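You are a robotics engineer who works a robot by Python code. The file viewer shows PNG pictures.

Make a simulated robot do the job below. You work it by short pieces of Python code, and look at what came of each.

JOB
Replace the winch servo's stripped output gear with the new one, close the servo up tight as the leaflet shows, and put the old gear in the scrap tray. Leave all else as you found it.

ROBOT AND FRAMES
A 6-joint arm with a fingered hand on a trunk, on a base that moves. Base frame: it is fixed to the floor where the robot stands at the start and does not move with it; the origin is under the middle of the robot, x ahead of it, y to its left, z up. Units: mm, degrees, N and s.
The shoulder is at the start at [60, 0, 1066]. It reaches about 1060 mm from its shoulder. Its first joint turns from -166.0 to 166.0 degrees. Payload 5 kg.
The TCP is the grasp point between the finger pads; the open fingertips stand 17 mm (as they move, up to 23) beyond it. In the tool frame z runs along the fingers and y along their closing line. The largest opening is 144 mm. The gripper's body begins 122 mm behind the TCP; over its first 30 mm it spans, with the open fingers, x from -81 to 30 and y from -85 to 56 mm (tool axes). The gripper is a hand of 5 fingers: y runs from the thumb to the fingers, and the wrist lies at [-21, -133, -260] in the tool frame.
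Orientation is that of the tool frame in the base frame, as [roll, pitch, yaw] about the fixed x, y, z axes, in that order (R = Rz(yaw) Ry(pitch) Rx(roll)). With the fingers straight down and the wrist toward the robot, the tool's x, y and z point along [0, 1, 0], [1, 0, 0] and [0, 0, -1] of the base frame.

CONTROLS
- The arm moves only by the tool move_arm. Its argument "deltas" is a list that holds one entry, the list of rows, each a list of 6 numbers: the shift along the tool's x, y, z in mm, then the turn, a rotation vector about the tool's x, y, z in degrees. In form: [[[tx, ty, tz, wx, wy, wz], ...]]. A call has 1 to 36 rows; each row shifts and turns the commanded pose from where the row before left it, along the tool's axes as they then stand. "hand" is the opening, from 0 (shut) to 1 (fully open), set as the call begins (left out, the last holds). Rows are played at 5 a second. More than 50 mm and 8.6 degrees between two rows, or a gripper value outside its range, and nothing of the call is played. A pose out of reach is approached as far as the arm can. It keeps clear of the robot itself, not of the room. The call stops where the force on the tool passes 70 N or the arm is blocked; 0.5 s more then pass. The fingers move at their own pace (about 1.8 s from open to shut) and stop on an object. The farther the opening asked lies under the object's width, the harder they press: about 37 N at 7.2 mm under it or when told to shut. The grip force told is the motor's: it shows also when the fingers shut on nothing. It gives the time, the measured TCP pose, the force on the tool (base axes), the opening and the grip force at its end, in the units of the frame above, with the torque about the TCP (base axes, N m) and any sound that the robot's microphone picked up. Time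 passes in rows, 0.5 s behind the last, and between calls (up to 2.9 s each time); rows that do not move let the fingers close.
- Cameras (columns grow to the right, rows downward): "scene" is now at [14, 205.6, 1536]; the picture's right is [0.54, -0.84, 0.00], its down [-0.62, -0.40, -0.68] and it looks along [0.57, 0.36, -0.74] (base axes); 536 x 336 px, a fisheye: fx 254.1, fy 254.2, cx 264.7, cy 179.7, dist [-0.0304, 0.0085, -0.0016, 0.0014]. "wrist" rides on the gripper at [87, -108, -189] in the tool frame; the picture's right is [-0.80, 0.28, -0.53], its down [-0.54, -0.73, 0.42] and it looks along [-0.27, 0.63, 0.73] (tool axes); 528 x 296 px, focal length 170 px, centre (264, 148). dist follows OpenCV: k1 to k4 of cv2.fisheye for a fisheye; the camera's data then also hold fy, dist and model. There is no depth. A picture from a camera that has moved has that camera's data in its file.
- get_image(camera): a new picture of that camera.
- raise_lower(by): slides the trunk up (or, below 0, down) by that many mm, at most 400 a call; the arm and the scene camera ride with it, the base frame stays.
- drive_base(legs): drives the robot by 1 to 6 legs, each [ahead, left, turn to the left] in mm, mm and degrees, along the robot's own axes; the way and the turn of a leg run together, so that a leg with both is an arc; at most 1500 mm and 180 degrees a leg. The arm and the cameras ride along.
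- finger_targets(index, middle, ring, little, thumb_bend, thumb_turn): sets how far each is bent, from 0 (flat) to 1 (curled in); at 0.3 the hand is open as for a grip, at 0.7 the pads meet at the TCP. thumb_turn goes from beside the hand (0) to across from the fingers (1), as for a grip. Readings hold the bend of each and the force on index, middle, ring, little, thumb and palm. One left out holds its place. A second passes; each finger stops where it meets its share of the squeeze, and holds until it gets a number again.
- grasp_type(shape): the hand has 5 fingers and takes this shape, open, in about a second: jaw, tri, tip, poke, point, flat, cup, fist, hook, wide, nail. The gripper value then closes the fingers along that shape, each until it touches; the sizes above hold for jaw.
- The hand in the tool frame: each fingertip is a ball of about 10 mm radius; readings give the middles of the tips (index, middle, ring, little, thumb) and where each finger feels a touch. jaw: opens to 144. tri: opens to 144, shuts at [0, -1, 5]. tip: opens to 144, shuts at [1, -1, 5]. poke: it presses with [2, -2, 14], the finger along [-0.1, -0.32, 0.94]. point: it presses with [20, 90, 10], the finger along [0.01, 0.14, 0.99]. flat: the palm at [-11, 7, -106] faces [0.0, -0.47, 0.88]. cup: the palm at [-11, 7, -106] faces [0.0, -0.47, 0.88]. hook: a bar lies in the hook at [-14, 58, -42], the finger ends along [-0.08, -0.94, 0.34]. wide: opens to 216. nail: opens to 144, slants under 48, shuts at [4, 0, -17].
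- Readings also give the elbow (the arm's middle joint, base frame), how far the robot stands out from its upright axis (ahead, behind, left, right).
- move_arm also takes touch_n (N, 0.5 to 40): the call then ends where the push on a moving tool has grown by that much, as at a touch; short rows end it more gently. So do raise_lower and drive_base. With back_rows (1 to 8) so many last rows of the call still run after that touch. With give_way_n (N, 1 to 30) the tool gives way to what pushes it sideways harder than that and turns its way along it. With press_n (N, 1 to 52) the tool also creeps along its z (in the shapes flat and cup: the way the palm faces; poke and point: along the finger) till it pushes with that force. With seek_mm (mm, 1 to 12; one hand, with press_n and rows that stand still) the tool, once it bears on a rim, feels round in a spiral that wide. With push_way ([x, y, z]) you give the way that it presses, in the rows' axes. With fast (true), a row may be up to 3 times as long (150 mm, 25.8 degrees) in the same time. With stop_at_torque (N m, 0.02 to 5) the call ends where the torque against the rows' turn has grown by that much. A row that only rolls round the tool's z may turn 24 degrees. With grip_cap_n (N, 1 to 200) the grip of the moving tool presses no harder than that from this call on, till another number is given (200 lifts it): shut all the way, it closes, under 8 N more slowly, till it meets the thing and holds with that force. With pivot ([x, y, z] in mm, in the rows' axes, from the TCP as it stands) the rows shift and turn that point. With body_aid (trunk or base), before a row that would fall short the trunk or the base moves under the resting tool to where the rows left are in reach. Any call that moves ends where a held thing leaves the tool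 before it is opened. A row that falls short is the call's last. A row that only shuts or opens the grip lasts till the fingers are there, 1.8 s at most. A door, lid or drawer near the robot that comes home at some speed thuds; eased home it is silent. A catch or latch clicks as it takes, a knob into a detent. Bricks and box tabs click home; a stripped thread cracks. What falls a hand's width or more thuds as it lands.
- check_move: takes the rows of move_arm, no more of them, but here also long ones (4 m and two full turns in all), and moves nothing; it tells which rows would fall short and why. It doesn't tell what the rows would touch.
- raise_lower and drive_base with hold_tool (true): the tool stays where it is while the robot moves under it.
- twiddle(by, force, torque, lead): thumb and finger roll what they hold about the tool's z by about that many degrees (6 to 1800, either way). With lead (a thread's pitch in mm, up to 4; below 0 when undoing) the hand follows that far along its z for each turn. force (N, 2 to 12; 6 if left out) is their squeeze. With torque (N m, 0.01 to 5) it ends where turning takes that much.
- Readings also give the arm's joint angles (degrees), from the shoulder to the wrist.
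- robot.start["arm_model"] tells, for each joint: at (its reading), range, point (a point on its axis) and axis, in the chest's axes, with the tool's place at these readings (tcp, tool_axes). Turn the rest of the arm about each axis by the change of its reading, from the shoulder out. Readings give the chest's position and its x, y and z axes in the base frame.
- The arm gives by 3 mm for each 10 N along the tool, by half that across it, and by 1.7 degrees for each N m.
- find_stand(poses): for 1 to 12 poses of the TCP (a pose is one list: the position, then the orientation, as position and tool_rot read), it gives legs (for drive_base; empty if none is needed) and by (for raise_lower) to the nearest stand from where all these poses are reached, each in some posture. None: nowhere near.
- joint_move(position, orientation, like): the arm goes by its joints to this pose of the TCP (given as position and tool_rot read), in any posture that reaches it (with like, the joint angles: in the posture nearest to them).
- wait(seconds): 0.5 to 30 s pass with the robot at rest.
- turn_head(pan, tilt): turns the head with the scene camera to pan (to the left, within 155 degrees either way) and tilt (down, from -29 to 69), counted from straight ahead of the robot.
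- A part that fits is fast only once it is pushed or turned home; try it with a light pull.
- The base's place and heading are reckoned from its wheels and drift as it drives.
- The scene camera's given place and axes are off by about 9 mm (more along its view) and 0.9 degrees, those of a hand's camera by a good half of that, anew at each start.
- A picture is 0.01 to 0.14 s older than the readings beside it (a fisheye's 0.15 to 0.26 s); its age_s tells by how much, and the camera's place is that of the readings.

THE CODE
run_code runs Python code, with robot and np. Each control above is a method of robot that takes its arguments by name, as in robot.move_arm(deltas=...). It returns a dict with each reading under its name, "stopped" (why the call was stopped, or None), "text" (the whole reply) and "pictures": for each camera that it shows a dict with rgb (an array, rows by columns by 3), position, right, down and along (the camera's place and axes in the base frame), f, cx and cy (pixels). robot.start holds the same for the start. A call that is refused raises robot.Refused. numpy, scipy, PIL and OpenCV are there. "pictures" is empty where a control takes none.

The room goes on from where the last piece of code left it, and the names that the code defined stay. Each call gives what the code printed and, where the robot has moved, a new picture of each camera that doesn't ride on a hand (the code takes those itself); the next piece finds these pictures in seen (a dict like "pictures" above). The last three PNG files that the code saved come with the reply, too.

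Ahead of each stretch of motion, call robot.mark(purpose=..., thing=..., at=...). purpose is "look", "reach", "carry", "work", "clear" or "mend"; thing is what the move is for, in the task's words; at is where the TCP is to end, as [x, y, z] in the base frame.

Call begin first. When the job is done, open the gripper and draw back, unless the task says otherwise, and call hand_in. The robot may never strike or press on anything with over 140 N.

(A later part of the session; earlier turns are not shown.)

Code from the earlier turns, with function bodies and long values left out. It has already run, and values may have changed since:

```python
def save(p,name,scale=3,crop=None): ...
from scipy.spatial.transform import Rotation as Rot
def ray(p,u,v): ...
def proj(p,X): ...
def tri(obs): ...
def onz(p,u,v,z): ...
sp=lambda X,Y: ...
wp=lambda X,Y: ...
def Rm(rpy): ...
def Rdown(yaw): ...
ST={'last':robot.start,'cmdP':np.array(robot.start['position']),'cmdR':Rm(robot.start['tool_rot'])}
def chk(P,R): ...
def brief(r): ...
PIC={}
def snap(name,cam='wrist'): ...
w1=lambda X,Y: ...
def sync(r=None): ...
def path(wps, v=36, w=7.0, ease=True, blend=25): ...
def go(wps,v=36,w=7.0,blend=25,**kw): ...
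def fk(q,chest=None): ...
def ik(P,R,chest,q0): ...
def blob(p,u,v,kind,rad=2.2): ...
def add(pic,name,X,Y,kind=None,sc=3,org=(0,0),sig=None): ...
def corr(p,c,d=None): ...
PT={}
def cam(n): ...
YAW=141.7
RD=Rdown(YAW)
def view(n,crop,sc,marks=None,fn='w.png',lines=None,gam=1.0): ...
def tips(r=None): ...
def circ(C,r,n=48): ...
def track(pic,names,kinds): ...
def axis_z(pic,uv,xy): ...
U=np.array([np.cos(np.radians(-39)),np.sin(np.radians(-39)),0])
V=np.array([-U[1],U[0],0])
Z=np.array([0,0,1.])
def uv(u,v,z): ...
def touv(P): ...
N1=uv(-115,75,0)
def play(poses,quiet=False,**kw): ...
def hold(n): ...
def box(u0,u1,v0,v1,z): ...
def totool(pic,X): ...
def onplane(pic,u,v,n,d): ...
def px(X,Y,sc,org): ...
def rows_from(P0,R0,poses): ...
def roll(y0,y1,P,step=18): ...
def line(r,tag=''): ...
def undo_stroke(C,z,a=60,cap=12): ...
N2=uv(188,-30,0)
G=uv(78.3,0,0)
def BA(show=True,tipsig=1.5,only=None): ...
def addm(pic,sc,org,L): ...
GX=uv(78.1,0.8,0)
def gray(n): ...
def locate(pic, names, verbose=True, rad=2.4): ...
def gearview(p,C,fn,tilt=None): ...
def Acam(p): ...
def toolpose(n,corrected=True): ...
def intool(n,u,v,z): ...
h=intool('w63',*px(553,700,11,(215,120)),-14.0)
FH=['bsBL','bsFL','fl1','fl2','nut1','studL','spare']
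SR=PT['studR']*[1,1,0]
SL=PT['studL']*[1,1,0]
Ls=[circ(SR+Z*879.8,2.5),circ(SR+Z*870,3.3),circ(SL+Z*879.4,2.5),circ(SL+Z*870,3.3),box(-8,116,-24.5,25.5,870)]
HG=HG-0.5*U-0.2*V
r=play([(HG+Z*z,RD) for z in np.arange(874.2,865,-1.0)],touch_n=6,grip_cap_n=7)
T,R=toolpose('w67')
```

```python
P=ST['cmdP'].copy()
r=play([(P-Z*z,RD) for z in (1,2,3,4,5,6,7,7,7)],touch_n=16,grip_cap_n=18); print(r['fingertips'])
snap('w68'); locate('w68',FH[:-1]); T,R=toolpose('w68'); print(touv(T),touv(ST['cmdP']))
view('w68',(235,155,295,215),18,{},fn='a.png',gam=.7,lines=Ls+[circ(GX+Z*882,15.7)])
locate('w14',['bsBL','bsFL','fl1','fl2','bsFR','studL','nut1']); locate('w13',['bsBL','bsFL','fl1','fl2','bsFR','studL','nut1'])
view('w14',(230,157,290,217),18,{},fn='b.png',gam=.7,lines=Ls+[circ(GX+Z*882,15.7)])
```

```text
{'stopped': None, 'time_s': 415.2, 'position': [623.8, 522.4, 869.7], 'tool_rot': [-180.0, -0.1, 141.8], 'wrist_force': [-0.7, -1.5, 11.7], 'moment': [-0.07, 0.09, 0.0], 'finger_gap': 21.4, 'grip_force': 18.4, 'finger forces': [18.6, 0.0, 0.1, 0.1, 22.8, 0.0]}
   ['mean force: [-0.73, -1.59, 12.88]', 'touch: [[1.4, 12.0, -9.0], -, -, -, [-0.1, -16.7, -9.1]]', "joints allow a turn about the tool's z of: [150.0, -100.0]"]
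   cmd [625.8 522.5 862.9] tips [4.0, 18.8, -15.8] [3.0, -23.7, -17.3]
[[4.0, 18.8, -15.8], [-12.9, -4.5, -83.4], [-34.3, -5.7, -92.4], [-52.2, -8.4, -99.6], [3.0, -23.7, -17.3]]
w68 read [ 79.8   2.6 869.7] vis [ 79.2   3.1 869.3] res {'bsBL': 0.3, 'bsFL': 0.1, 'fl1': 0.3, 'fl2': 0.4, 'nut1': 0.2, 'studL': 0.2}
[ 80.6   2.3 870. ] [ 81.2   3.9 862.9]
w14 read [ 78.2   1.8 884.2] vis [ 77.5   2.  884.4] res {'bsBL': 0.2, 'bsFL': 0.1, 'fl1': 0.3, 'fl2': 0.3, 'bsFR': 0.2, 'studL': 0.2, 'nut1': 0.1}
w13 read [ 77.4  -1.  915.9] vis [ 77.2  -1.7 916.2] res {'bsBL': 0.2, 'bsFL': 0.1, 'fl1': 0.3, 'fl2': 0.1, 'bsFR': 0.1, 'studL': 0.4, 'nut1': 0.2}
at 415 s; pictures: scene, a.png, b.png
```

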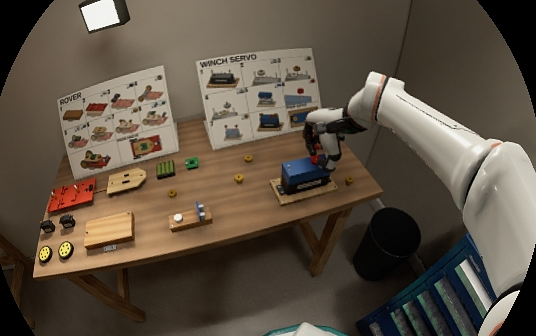

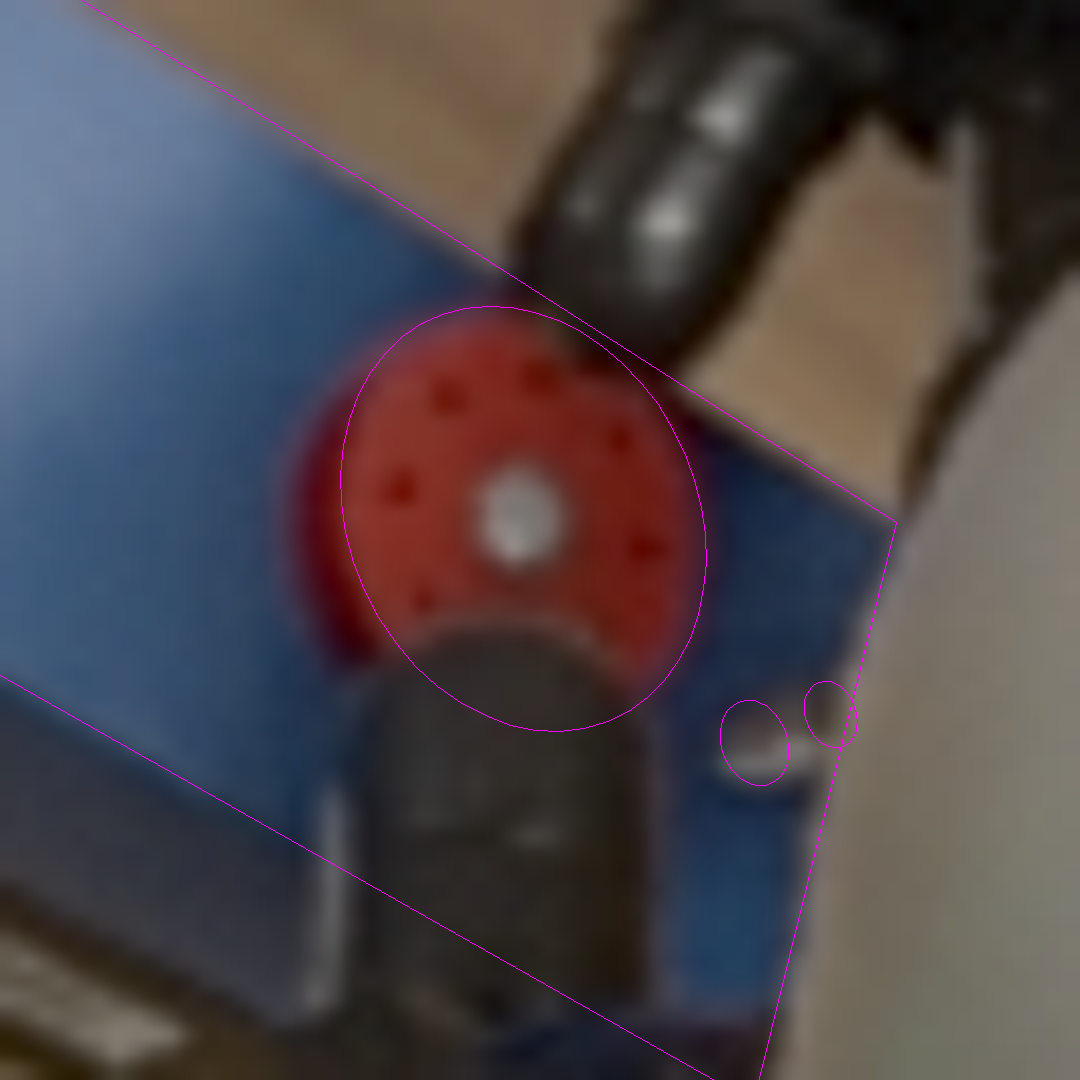

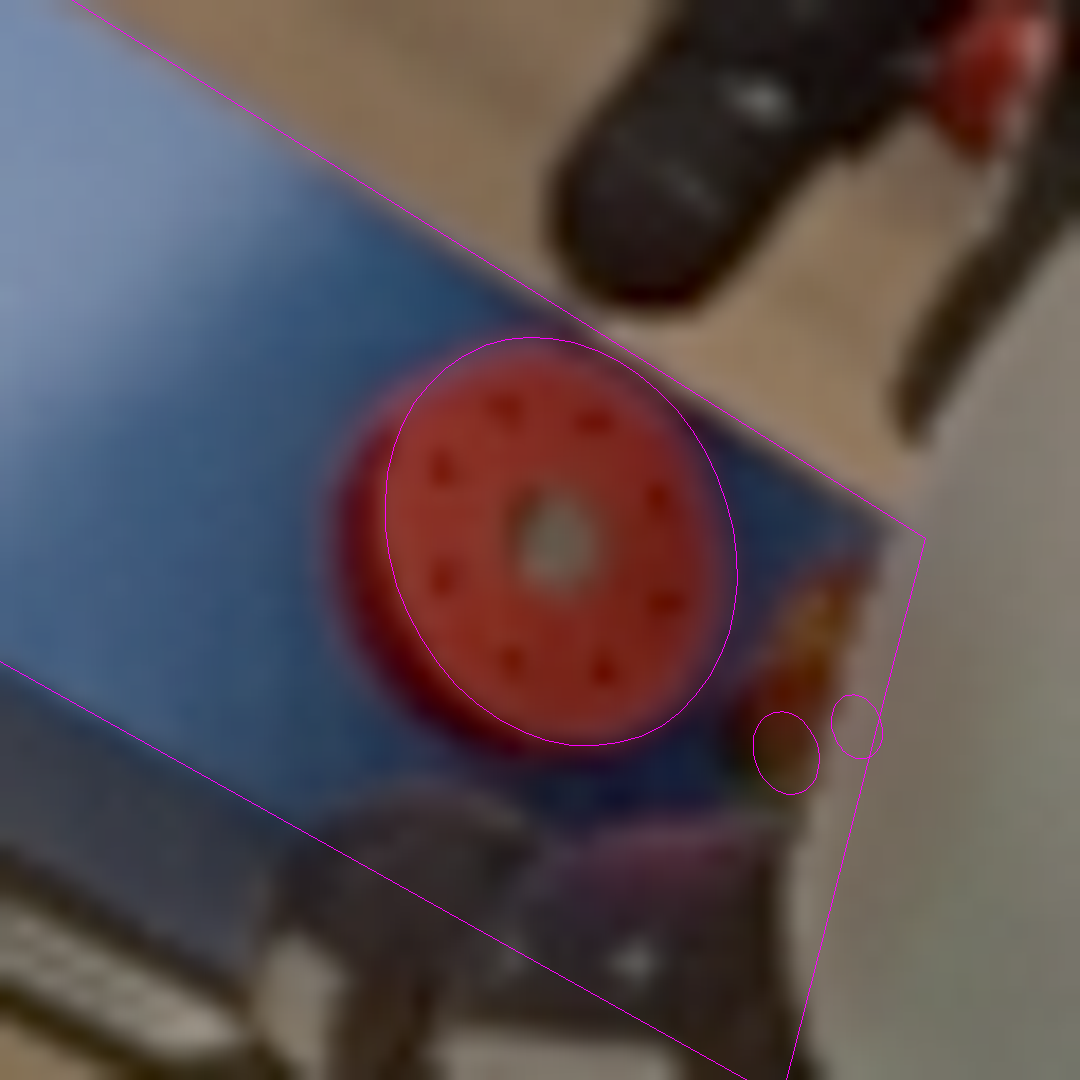

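```python
r=play([(P-Z*z,RD) for z in (4,2,0,0,0)],quiet=True); line(r)
r=play([(P+Z*z,RD) for z in (0.7,1.4,2.1,2.8,3.2,3.2,3.2)],touch_n=3.5)
snap('w69'); locate('w69',FH[:-1]); T,R=toolpose('w69'); print(touv(T),touv(ST['cmdP']))
view('w69',(235,155,295,215),18,{},fn='a.png',gam=.7,lines=Ls+[circ(GX+Z*882,15.7)])
```

```text
None 416.3 [ 80.7   2.5 870.2] [-179.9, -0.1, 141.7] F [-1.3, -0.8, 1.6] M [0.0, 0.03, -0.04] gap 20.4 ['touch: [[1.3, 12.7, -8.2], -, -, -, [-0.2, -16.9, -8.2]]']
{'stopped': None, 'time_s': 417.9, 'position': [624.5, 522.2, 872.0], 'tool_rot': [-179.9, -0.1, 141.7], 'wrist_force': [-0.3, -1.0, -0.6], 'moment': [-0.02, -0.01, 0.03], 'finger_gap': 20.0, 'grip_force': 18.1, 'finger forces': [14.0, 0.1, 0.1, 0.1, 16.0, 0.0]}
   ['mean force: [-0.62, -0.73, -1.38]', 'touch: [[1.6, 12.3, -7.8], -, -, -, [0.6, -17.0, -7.5]]', "joints allow a turn about the tool's z of: [150.0, -100.0]"]
   cmd [625.8 522.5 873.1] tips [4.0, 18.8, -15.8] [3.0, -23.7, -17.3]
w69 read [ 80.4   2.9 872. ] vis [ 81.    3.4 871.6] res {'bsBL': 0.1, 'bsFL': 0.2, 'fl1': 0.3, 'fl2': 0.4, 'nut1': 0.2, 'studL': 0.3}
[ 80.2   2.6 872.5] [ 81.2   3.9 873.1]
at 418 s; pictures: scene, a.png
```

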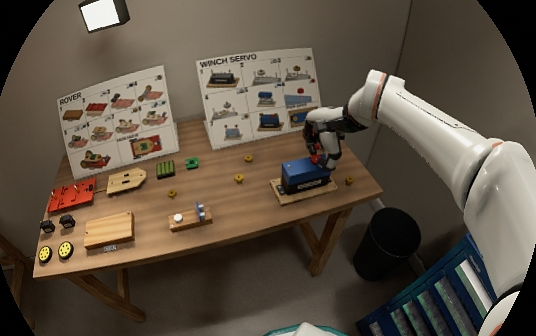

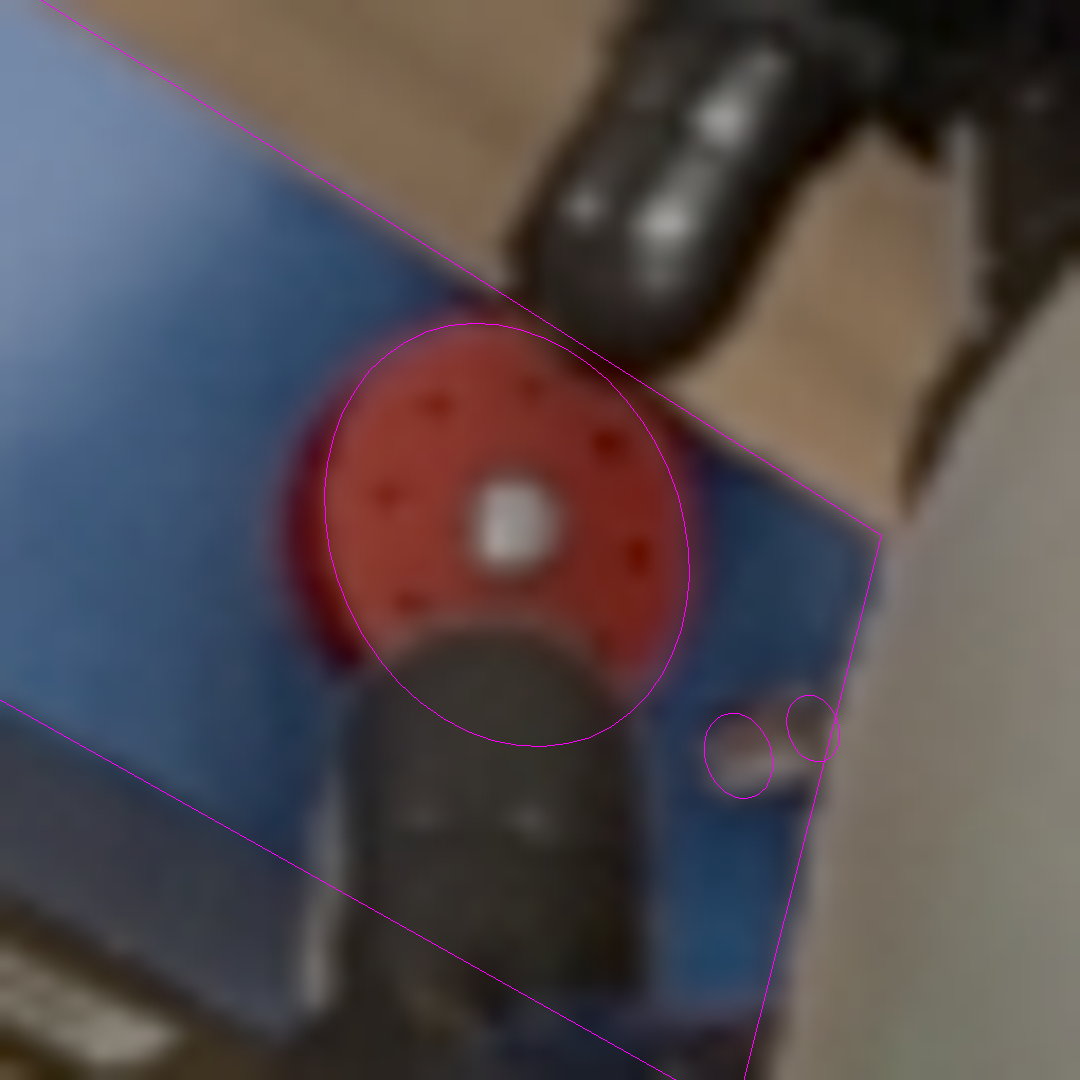

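```python
r=play([(P-Z*z,RD) for z in (-1.5,0,2,4,4)],quiet=True); line(r)
robot.mark(purpose='clear',thing='horn',at=(G+Z*912).round().tolist())
r=play([(P-Z*1,RD),(P,RD),(P,RD)]+path([(HG+Z*920,RD)],v=18),hand=0.28,quiet=True); line(r)
snap('w70'); locate('w70',FH)
view('w70',(215,165,275,225),18,{},fn='a.png',gam=.7,lines=Ls+[circ(GX+Z*882,15.7)])
robot.mark(purpose='reach',thing='left thumb nut',at=(N1+Z*802).round().tolist())
r=robot.grasp_type(shape='tip'); ST['last']=r
N1C=uv(-115.3,74.3,0)
r=go([(uv(0,35,925),RD),(uv(-105,70,905),RD),(N1C+Z*870,RD),(N1C+Z*830,RD)],v=32,hand=0.28,quiet=True); line(r)
snap('w71')
view('w71',(215,140,305,230),12,{**PT,**tips()},fn='b.png',gam=.7,lines=[circ(PT['nut1'],12)])
```

```text
None 419.2 [ 80.7   3.  870.2] [180.0, -0.1, 141.7] F [-2.1, -3.9, 8.8] M [-0.05, 0.08, 0.0] gap 20.5 ['touch: [[1.3, 11.3, -7.7], -, -, -, [0.1, -17.4, -8.4]]']
 None 421.1 [ 81.3   2.8 921.2] [180.0, -0.1, 141.7] F [0.6, -0.1, -0.1] M [0.02, -0.02, -0.02] gap 39.9 []
w70 read [ 81.3   2.8 921.2] vis [ 80.5   3.6 921.5] res {'bsBL': 0.2, 'bsFL': 0.2, 'fl1': 0.3, 'fl2': 0.2, 'nut1': 0.2, 'studL': 0.1, 'spare': 0.1}
 None 424.7 [-115.    73.1  829.7] [-179.9, -0.1, 141.7] F [0.5, 0.3, -0.4] M [0.0, 0.0, 0.02] gap 37.3 []
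at 425 s; pictures: scene, a.png, b.png
```

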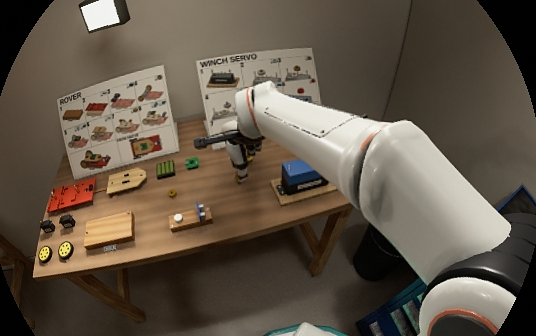

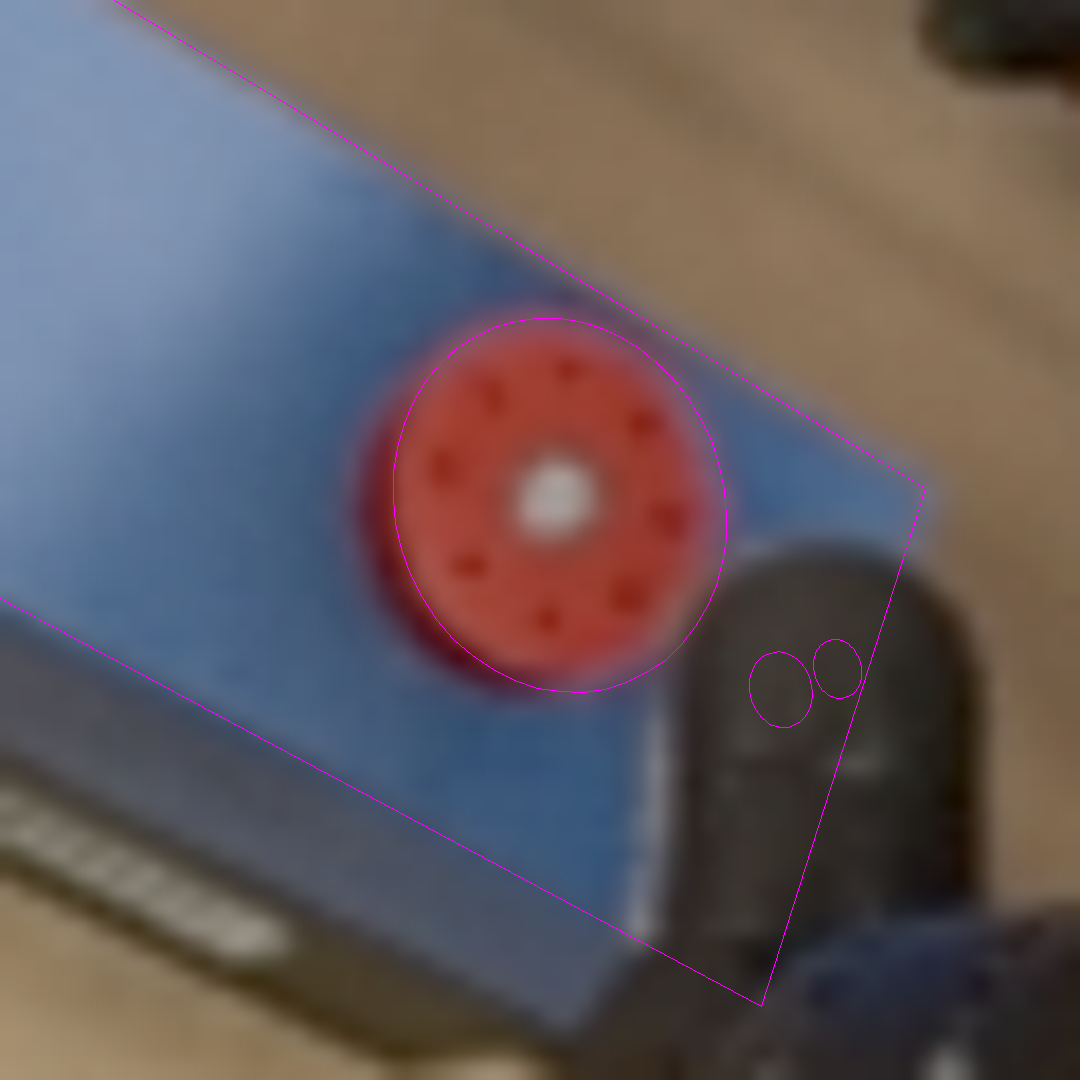

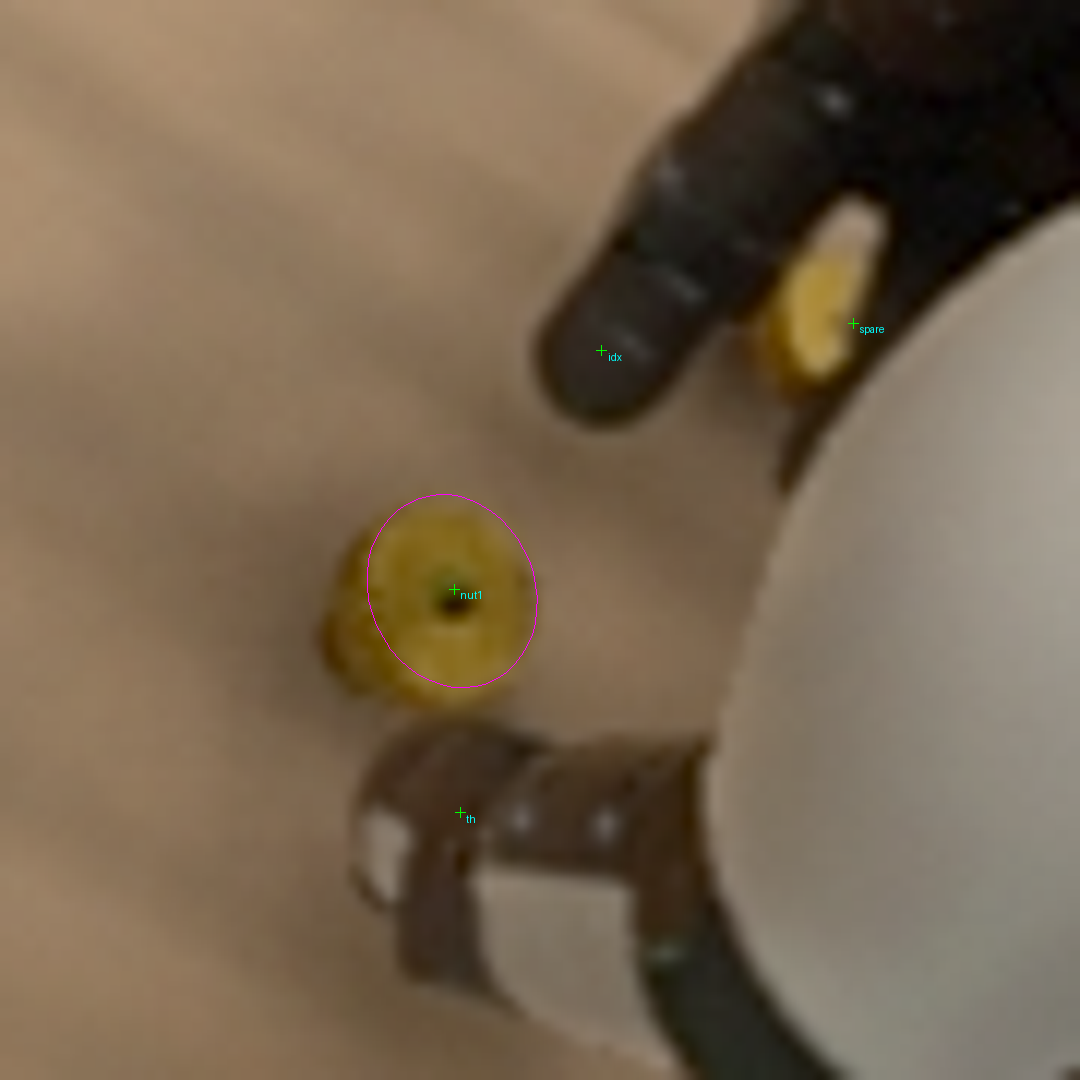

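```python
r=go([(N1C+Z*803,RD)],v=12,touch_n=4,quiet=True); line(r)
r=play(hold(2),hand=0,grip_cap_n=12,quiet=True); line(r); print(r['fingertips'])
snap('w72')
view('w72',(235,155,295,215),18,{'n':PT['nut1']},fn='a.png',gam=.7,lines=[circ(PT['nut1'],12)])
robot.mark(purpose='carry',thing='left thumb nut',at=(SL+Z*898).round().tolist())
SLC=uv(0.0,0.8,0)
r=go([(N1C+Z*850,RD),(uv(-90,58,922),RD),(uv(-12,8,924),RD),(SLC+Z*918,RD),(SLC+Z*908,RD)],v=28,blend=15,quiet=True); line(r)
snap('w73'); FL=['bsBL','bsFL','fl1','fl2','spare','sc1','big']
locate('w73',FL); T,R=toolpose('w73'); print(touv(T))
view('w73',(235,155,295,215),18,{},fn='b.png',gam=.7,lines=Ls+[circ(SL+Z*(T[2]+.5),12)])
```

```text
None 426.6 [-116.1   72.9  803.7] [-179.9, -0.1, 141.7] F [-0.6, 0.4, -0.5] M [0.0, 0.01, 0.0] gap 37.3 []
 None 428.3 [-116.    73.3  803.9] [-179.9, -0.1, 141.7] F [-0.2, -0.5, -0.3] M [0.02, -0.01, -0.04] gap 20.9 ['touch: [[0.2, 13.5, 4.9], -, -, -, [0.0, -11.2, 4.3]]']
[[1.0, 20.0, 6.6], [-12.2, -5.6, -76.9], [-34.8, -9.9, -88.3], [-51.6, -9.9, -96.7], [0.1, -19.9, 3.8]]
 None 431.0 [ -1.1   0.7 909.1] [180.0, -0.2, 141.7] F [0.2, 0.8, -0.5] M [-0.02, 0.02, 0.0] gap 20.9 ['touch: [[1.4, 13.2, 5.2], -, -, -, [1.1, -11.2, 3.6]]']
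w73 read [ -1.1   0.7 909.1] vis [ -0.9   0.3 908.5] res {'bsBL': 0.3, 'bsFL': 0.4, 'fl1': 0.2, 'fl2': 0.0, 'spare': 0.0, 'sc1': 0.1, 'big': 0.1}
[ -0.6   0.2 910.1]
at 431 s; pictures: scene, a.png, b.png
```

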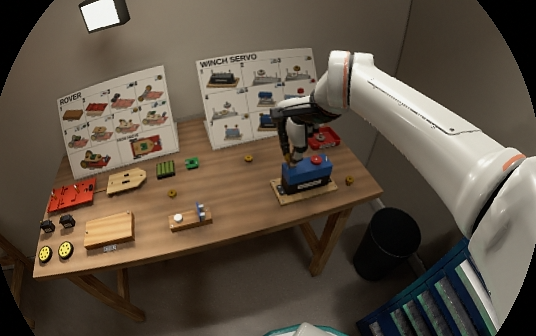

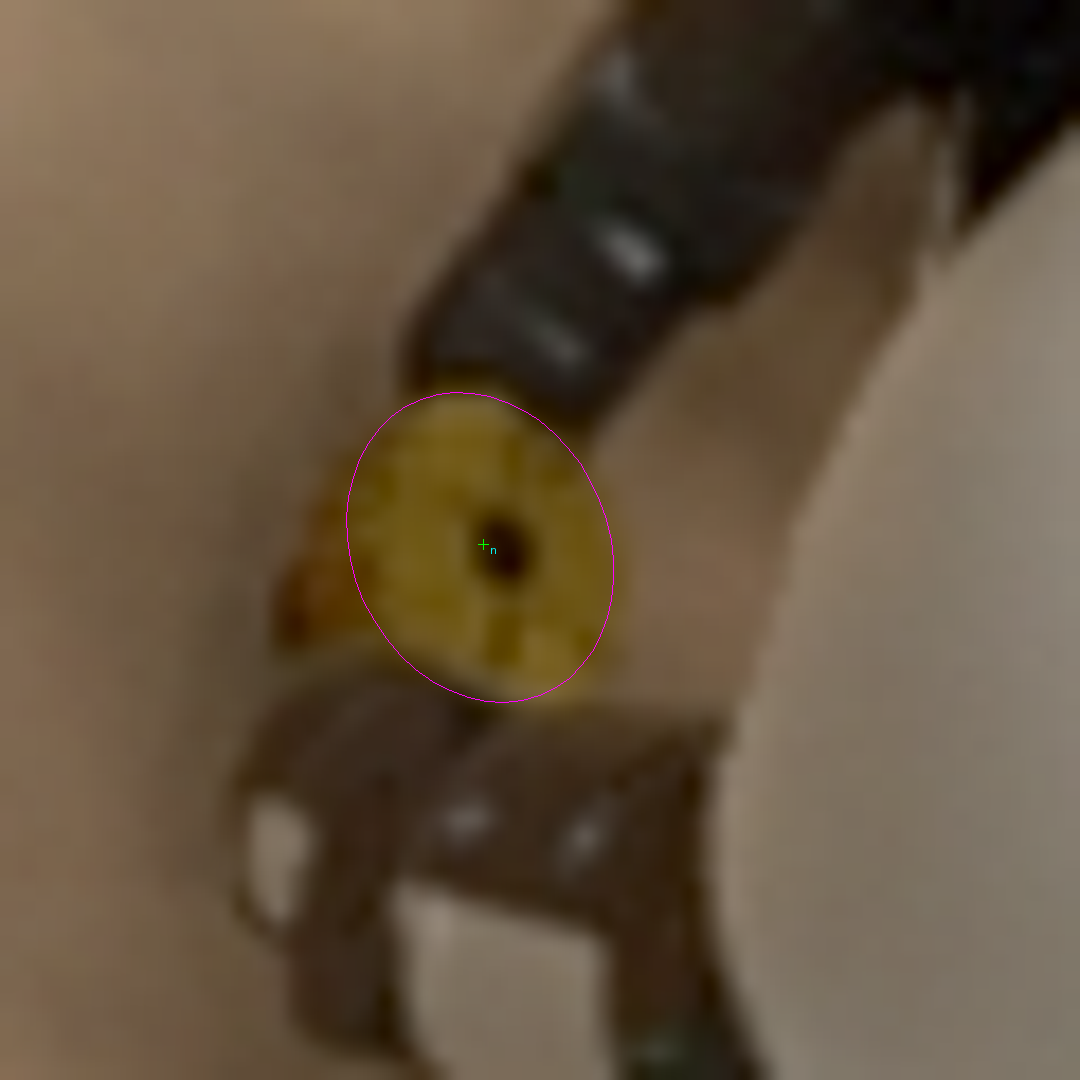

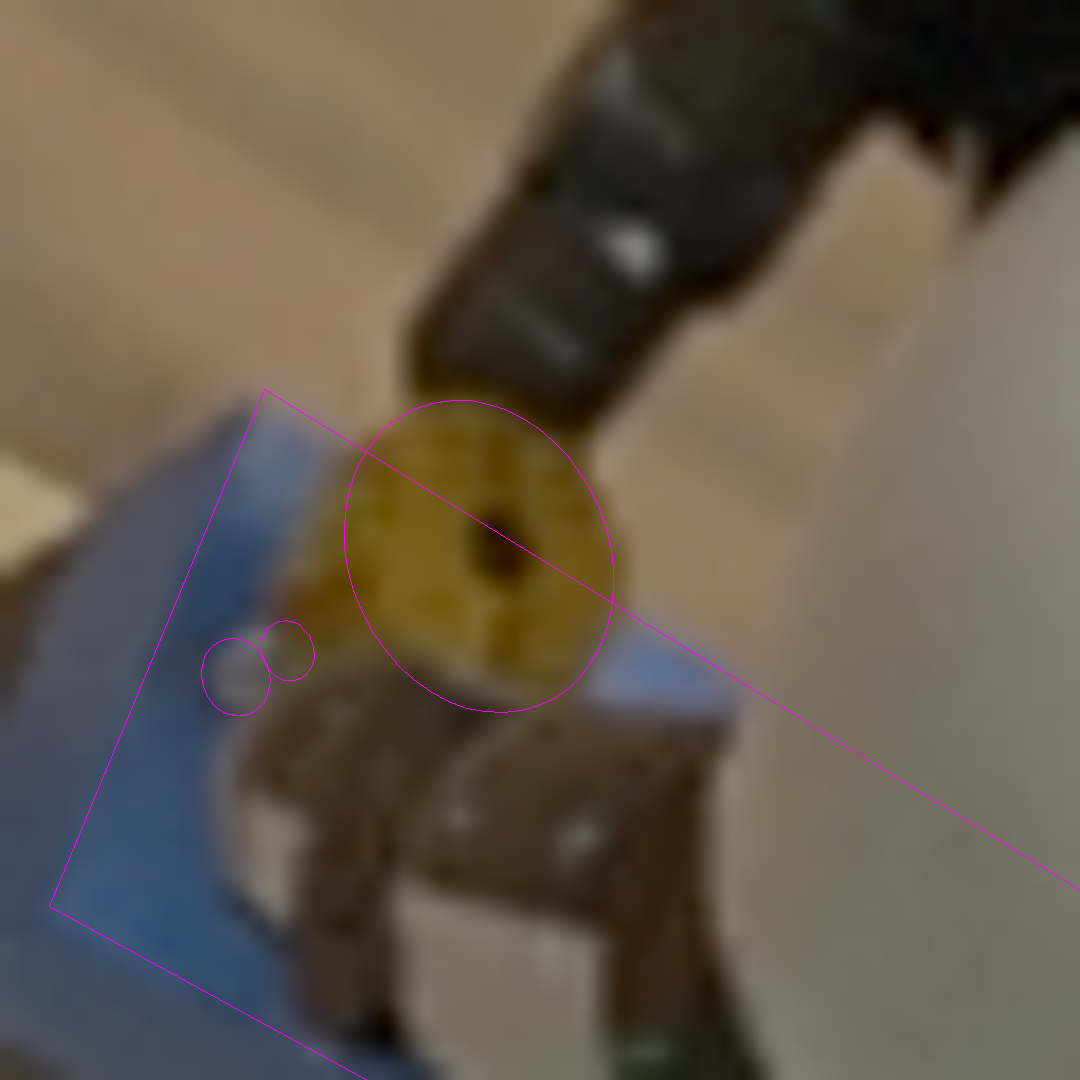

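```python
SLC=SLC-0.6*U-1.1*V
robot.mark(purpose='work',thing='left thumb nut',at=(SL+Z*893).round().tolist())
r=play([(SLC+Z*z,RD) for z in np.arange(906.5,893,-1.2)],touch_n=2.5); print(r['fingertips'])
snap('w74'); locate('w74',FL); T,R=toolpose('w74'); print(touv(T))
view('w74',(235,155,295,215),18,{},fn='b.png',gam=.7,lines=Ls+[circ(SL+Z*(T[2]+.5),12)])
```

```text
{'stopped': "stopped in row 11: the force on the tool changed by as much as was asked; the commanded pose now lies on the row's line, as far along as the tool got", 'time_s': 433.8, 'position': [558.9, 570.2, 896.5], 'tool_rot': [180.0, -0.1, 141.7], 'wrist_force': [-1.0, 1.5, 0.5], 'moment': [0.07, -0.01, 0.02], 'finger_gap': 20.9, 'grip_force': 12.0, 'finger forces': [11.4, 0.0, 0.0, 0.0, 10.7, 0.0]}
   ['touch: [[1.1, 12.9, 6.1], -, -, -, [0.7, -11.5, 3.8]]', "joints allow a turn about the tool's z of: [140.0, -100.0]", "stopped in row 11: the force on the tool changed by as much as was asked; the commanded pose now lies on the row's line, as far along as the tool got"]
   cmd [559.5 570.7 896.5] tips [1.0, 20.0, 6.6] [1.1, -19.6, 4.0]
[[1.0, 20.0, 6.6], [-11.9, -2.7, -83.2], [-35.7, -6.4, -92.8], [-51.5, -8.2, -100.4], [1.1, -19.6, 4.0]]
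w74 read [ -0.8  -1.1 896.5] vis [ -1.4  -1.2 896.4] res {'bsBL': 0.3, 'bsFL': 0.1, 'fl1': 0.2, 'fl2': 0.2, 'spare': 0.1, 'sc1': 0.2, 'big': 0.3}
[ -1.1  -1.1 897.3]
at 434 s; pictures: scene, b.png
```

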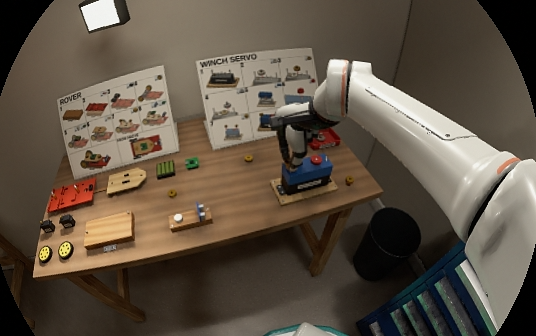

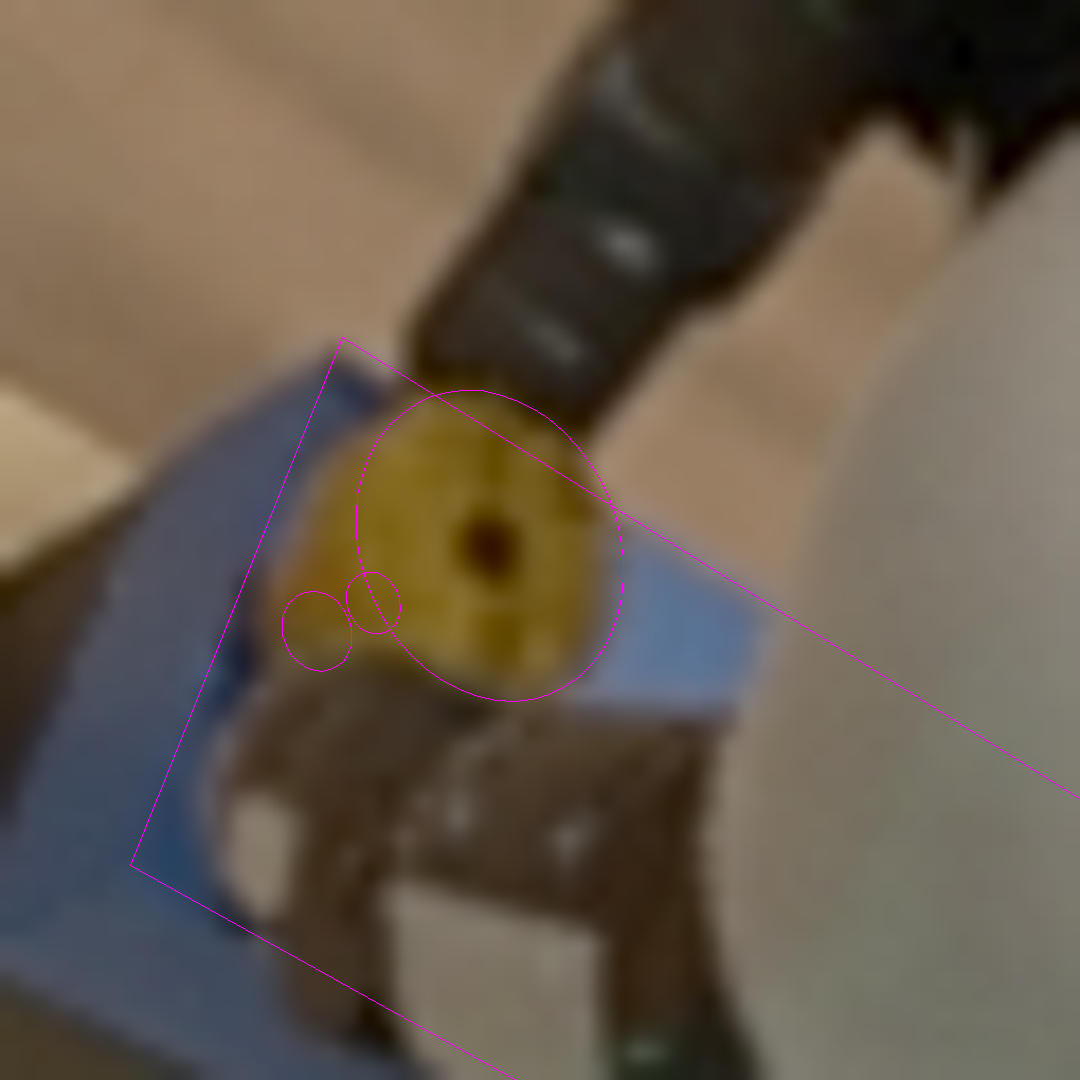

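```python
P0=ST['cmdP']-Z*1.0; C=P0+0.8*U+1.3*V
poses=[]
for a in np.linspace(0,-80,11)[1:]:
    poses.append((C+Rot.from_euler('z',a,degrees=True).apply(P0-C)+Z*a/360,Rdown(YAW+a)))
r=play(poses,stop_at_torque=0.12,quiet=True); line(r)
SLT=uv(0.3,0.7,0)
if not r['stopped']:
    r=play(hold(1)+[(SLT+Z*896,Rdown(YAW-74))]+roll(YAW-74,YAW,SLT+Z*896,20),hand=0.225,quiet=True); line(r)
    r=robot.twiddle(by=800,lead=1.0,force=8,torque=0.12); brief(r)
snap('w75'); 
view('w75',(235,155,295,215),18,{},fn='b.png',gam=.7,lines=[circ(SL+Z*893.3,12)])
```

```text
None 436.1 [ -1.8   0.1 896.7] [179.9, -0.6, 61.5] F [-0.3, -1.1, -0.3] M [-0.05, -0.02, 0.02] gap 20.2 ['touch: [[0.0, 12.4, 5.2], -, -, -, [0.1, -11.9, 4.5]]']
 None 439.8 [ -0.6  -1.2 896.1] [179.9, -0.1, 141.6] F [0.0, -0.6, 0.0] M [0.01, 0.01, 0.03] gap 32.3 []
{'stopped': None, 'time_s': 478.1, 'position': [560.1, 570.2, 893.6], 'tool_rot': [179.9, 0.0, 141.6], 'wrist_force': [0.2, 0.5, -1.3], 'moment': [-0.01, 0.03, 0.02], 'finger_gap': 22.3, 'grip_force': 0.1, 'finger forces': [0.0, 0.1, 0.1, 0.0, 0.0, 0.0]}
   ['mean force: [0.65, 1.29, 0.07]', 'fingers rolled: 806.0', 'strokes: 18']
at 478 s; pictures: scene, b.png
```

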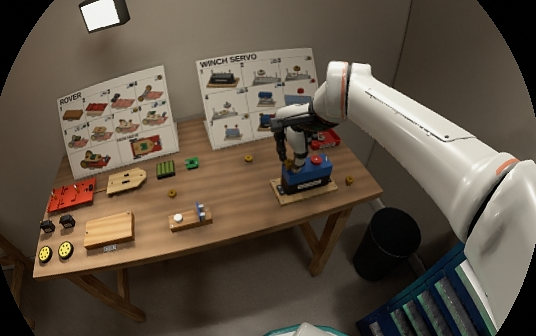

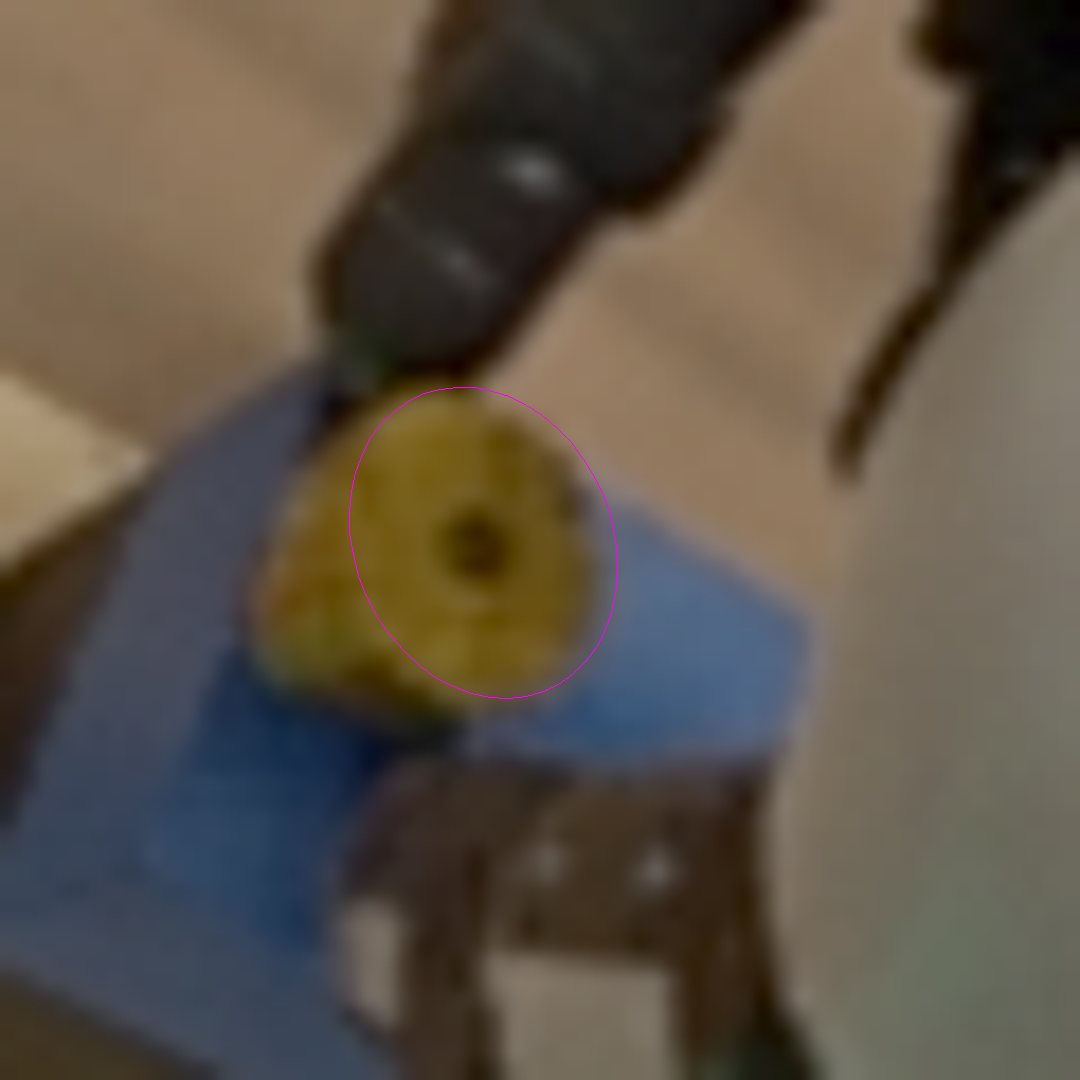

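```python
def nutz(pic,axis,z0,feat):
    locate(pic,feat,verbose=False); u,v=proj(cam(pic),np.r_[axis[:2],z0])[0]; q=blob(PIC[pic],u,v,'d',3); return axis_z(pic,q,axis)
for p in ['w5','w74','w75']: print(p,nutz(p,PT['nutL'],894,FL))
r=robot.twiddle(by=1100,lead=1.0,force=8,torque=0.12); brief(r)
snap('w76'); print(nutz('w76',PT['nutL'],893,FL))
view('w76',(235,155,295,215),18,{},fn='b.png',gam=.7,lines=[circ(SL+Z*893.3,12)])
```

```text
w5 (array([559.8, 571.1, 893.1]), 0.4)
w74 (array([559.9, 570.7, 897.6]), 0.0)
w75 (array([559.9, 570.9, 894.1]), 0.1)
{'stopped': 'the twist at the wrist rose to the torque asked for', 'time_s': 507.6, 'position': [560.0, 571.4, 893.7], 'tool_rot': [179.9, -0.2, 100.1], 'wrist_force': [0.3, -0.7, 0.0], 'moment': [0.01, -0.03, 0.02], 'finger_gap': 28.4, 'grip_force': 0.1, 'finger forces': [0.0, 0.0, 0.0, 0.0, 0.0, 0.0]}
   ['mean force: [0.02, -0.71, 0.1]', 'fingers rolled: 245.0', 'strokes: 7']
(array([559.6, 570.1, 893.9]), 0.7)
at 508 s; pictures: scene, b.png
```

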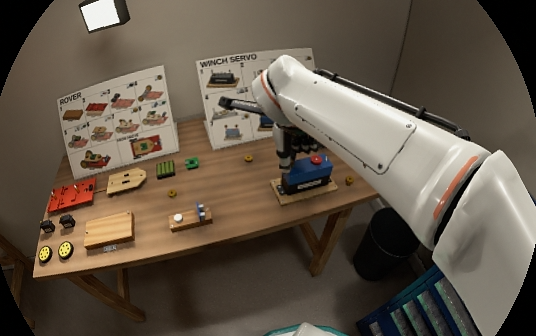

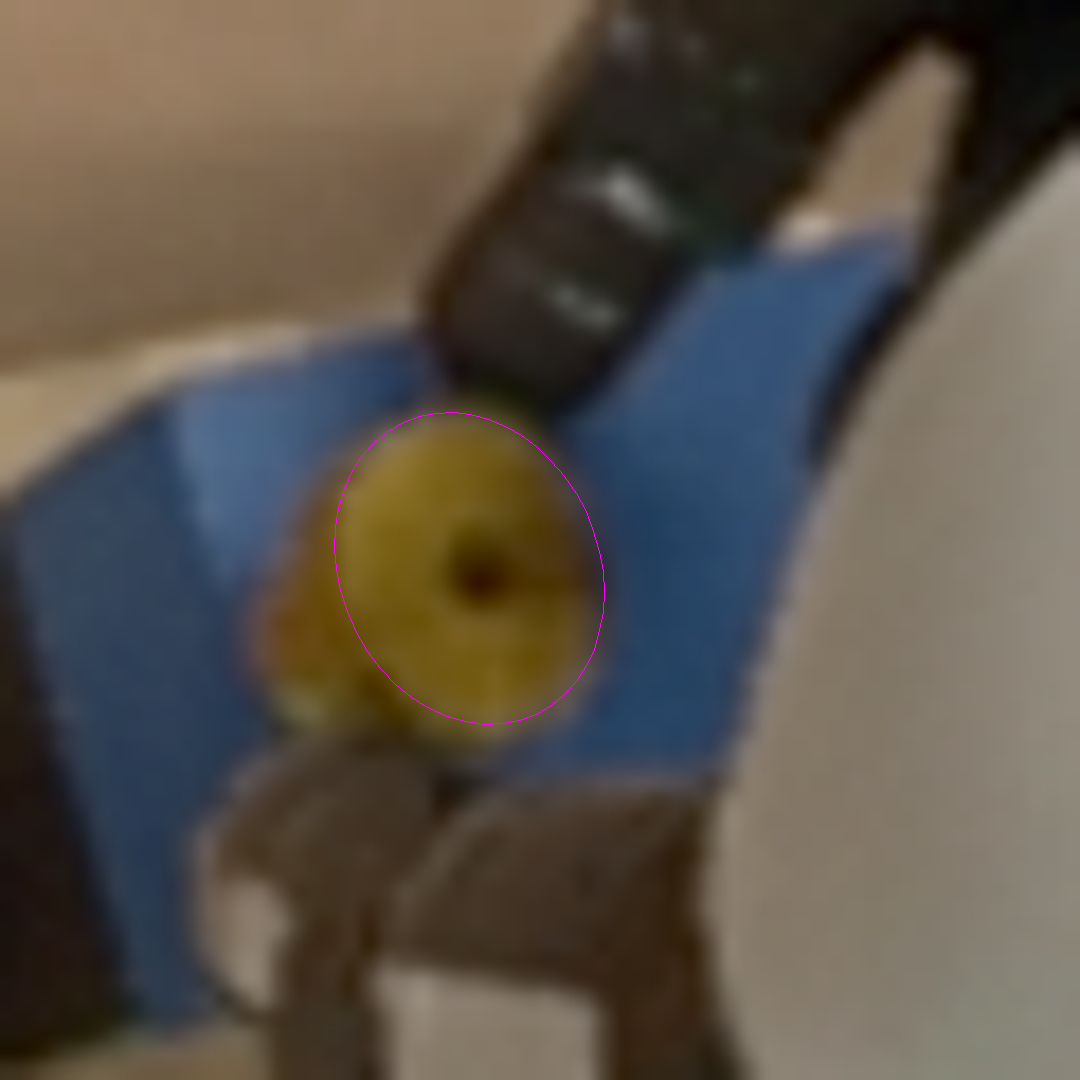

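```python
sync(); P=ST['cmdP'].copy(); y0=ST['last']['tool_rot'][2]; R0=ST['cmdR'].copy()
r=play(hold(2),hand=0,grip_cap_n=22,quiet=True); line(r)
poses=[(P,Rot.from_euler('z',-a,degrees=True).as_matrix()@R0) for a in np.arange(2.5,51,2.5)]
r=play(poses,stop_at_torque=0.2); 
snap('w77'); print(nutz('w77',PT['nutL'],893,FL))
view('w77',(235,155,295,215),18,{},fn='b.png',gam=.7,lines=[circ(SL+Z*893.3,12)])
```

```text
None 509.1 [ -1.5   0.9 892.4] [179.9, -0.2, 100.2] F [-1.5, 0.4, -0.4] M [-0.01, -0.03, 0.07] gap 19.3 ['touch: [[-0.6, 11.2, 4.9], -, -, -, [1.6, -13.7, 4.4]]']
{'stopped': None, 'time_s': 514.9, 'position': [562.5, 572.7, 894.5], 'tool_rot': [180.0, -0.7, 50.3], 'wrist_force': [7.3, 5.3, -0.6], 'moment': [0.01, -0.04, 0.06], 'finger_gap': 16.7, 'grip_force': 22.3, 'finger forces': [16.4, 0.0, 0.1, 0.1, 16.9, 0.1]}
   ['touch: [[-1.1, 10.4, 4.8], -, -, -, [6.4, -8.3, 2.6]]', "joints allow a turn about the tool's z of: [50.0, -200.0]"]
   cmd [560.  571.4 893.7] tips [1.0, 15.5, 5.2] [12.9, -14.2, 2.5]
(array([553.1, 569.9, 881.6]), 6.9)
at 515 s; pictures: scene, b.png
```

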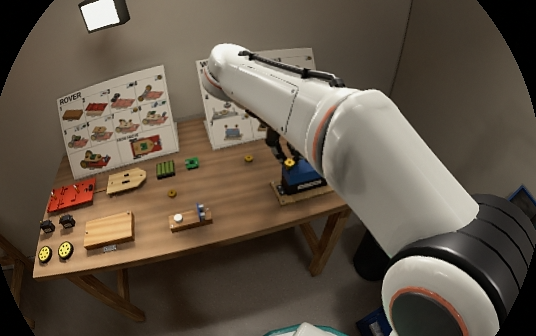

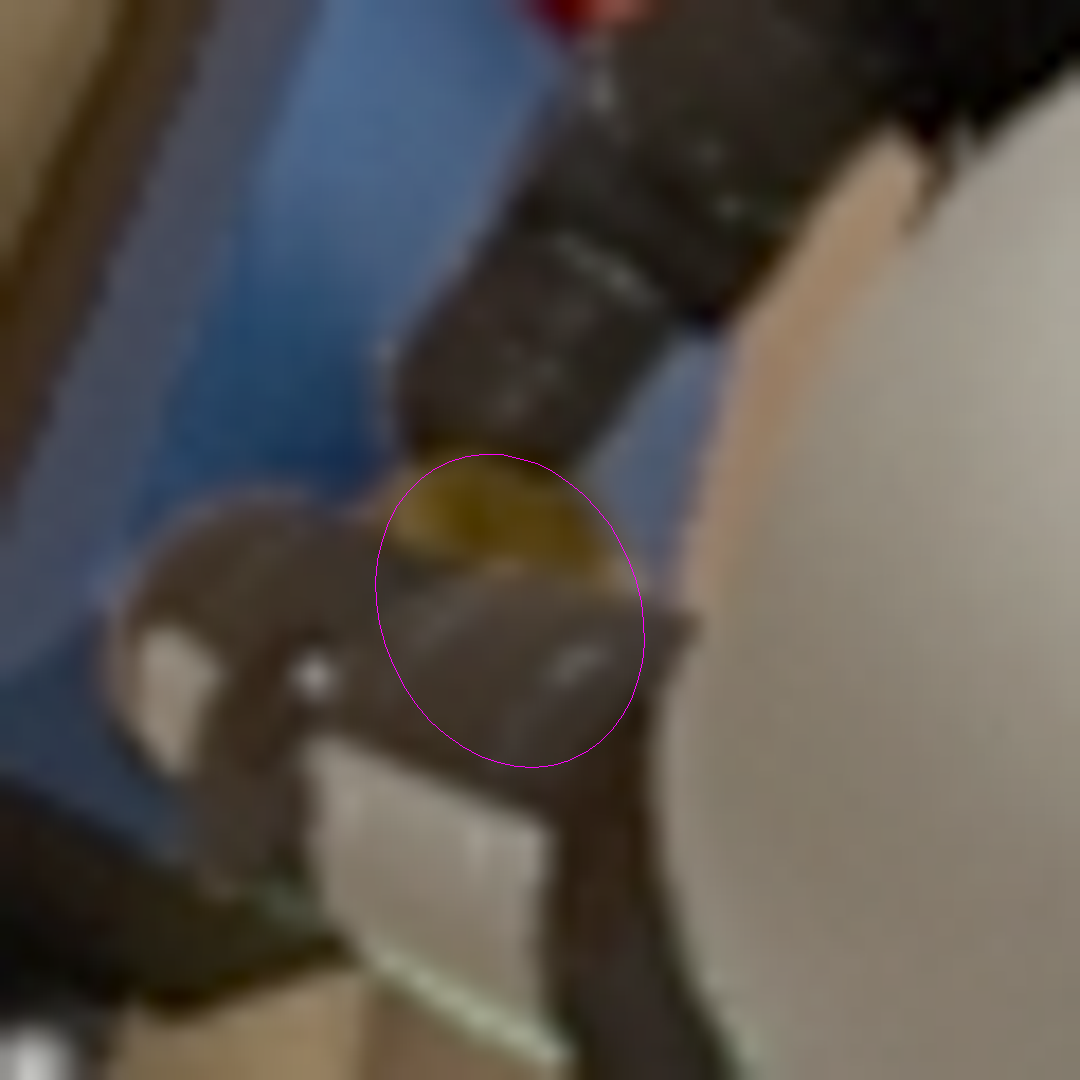

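```python
robot.mark(purpose='clear',thing='left thumb nut',at=(SL+Z*925).round().tolist())
P=ST['cmdP'].copy(); R=ST['cmdR'].copy()
r=play(hold(3)+path([(P+Z*18,Rdown(62)),(P+Z*34,Rdown(90)),(uv(55,-6,930),RD)],v=24,w=8),hand=0.28,quiet=True); line(r); print(r['fingertips'])
snap('w78'); print(nutz('w78',PT['nutL'],893,['bsBL','bsFL','fl1','fl2','spare','bsFR','nut2']))
view('w78',(160,110,320,260),8,{k:PT[k] for k in ['nutL','horn','cBL','cFL']},fn='a.png',gam=.7,lines=[box(-8,116,-24.5,25.5,870)])
robot.mark(purpose='reach',thing='right thumb nut',at=(N2+Z*803).round().tolist())
N2C=uv(187.6,-31.6,0)
r=go([(uv(172,-28,925),RD),(N2C+Z*880,RD),(N2C+Z*828,RD)],v=32,quiet=True); line(r)
snap('w79'); locate('w79',['bsFR','bsBR','fl3','fl4','nut2']); print(touv(toolpose('w79')[0]))
view('w79',(195,100,305,240),9,{**PT,**tips()},fn='b.png',gam=.7,lines=[circ(PT['nut2'],12)])
```

```text
None 519.9 [ 54.8  -5.3 929.3] [180.0, -0.2, 141.9] F [0.3, 0.3, 0.3] M [0.02, -0.01, 0.03] gap 42.1 []
[[0.3, 30.4, 6.4], [-12.0, -5.7, -67.1], [-34.8, -9.5, -78.9], [-51.2, -11.1, -88.4], [0.2, -31.6, 4.5]]
(array([559.7, 571. , 893. ]), 0.4)
 None 522.7 [188.1 -31.9 827.8] [179.8, -0.3, 141.6] F [-0.2, 0.3, 0.9] M [0.0, 0.02, 0.02] gap 42.2 []
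w79 read [188.1 -31.9 827.8] vis [188.8 -31.8 828. ] res {'bsFR': 0.1, 'bsBR': 0.1, 'fl3': 0.2, 'fl4': 0.2, 'nut2': 0.5}
[188.  -30.4 827.8]
at 523 s; pictures: scene, a.png, b.png
```

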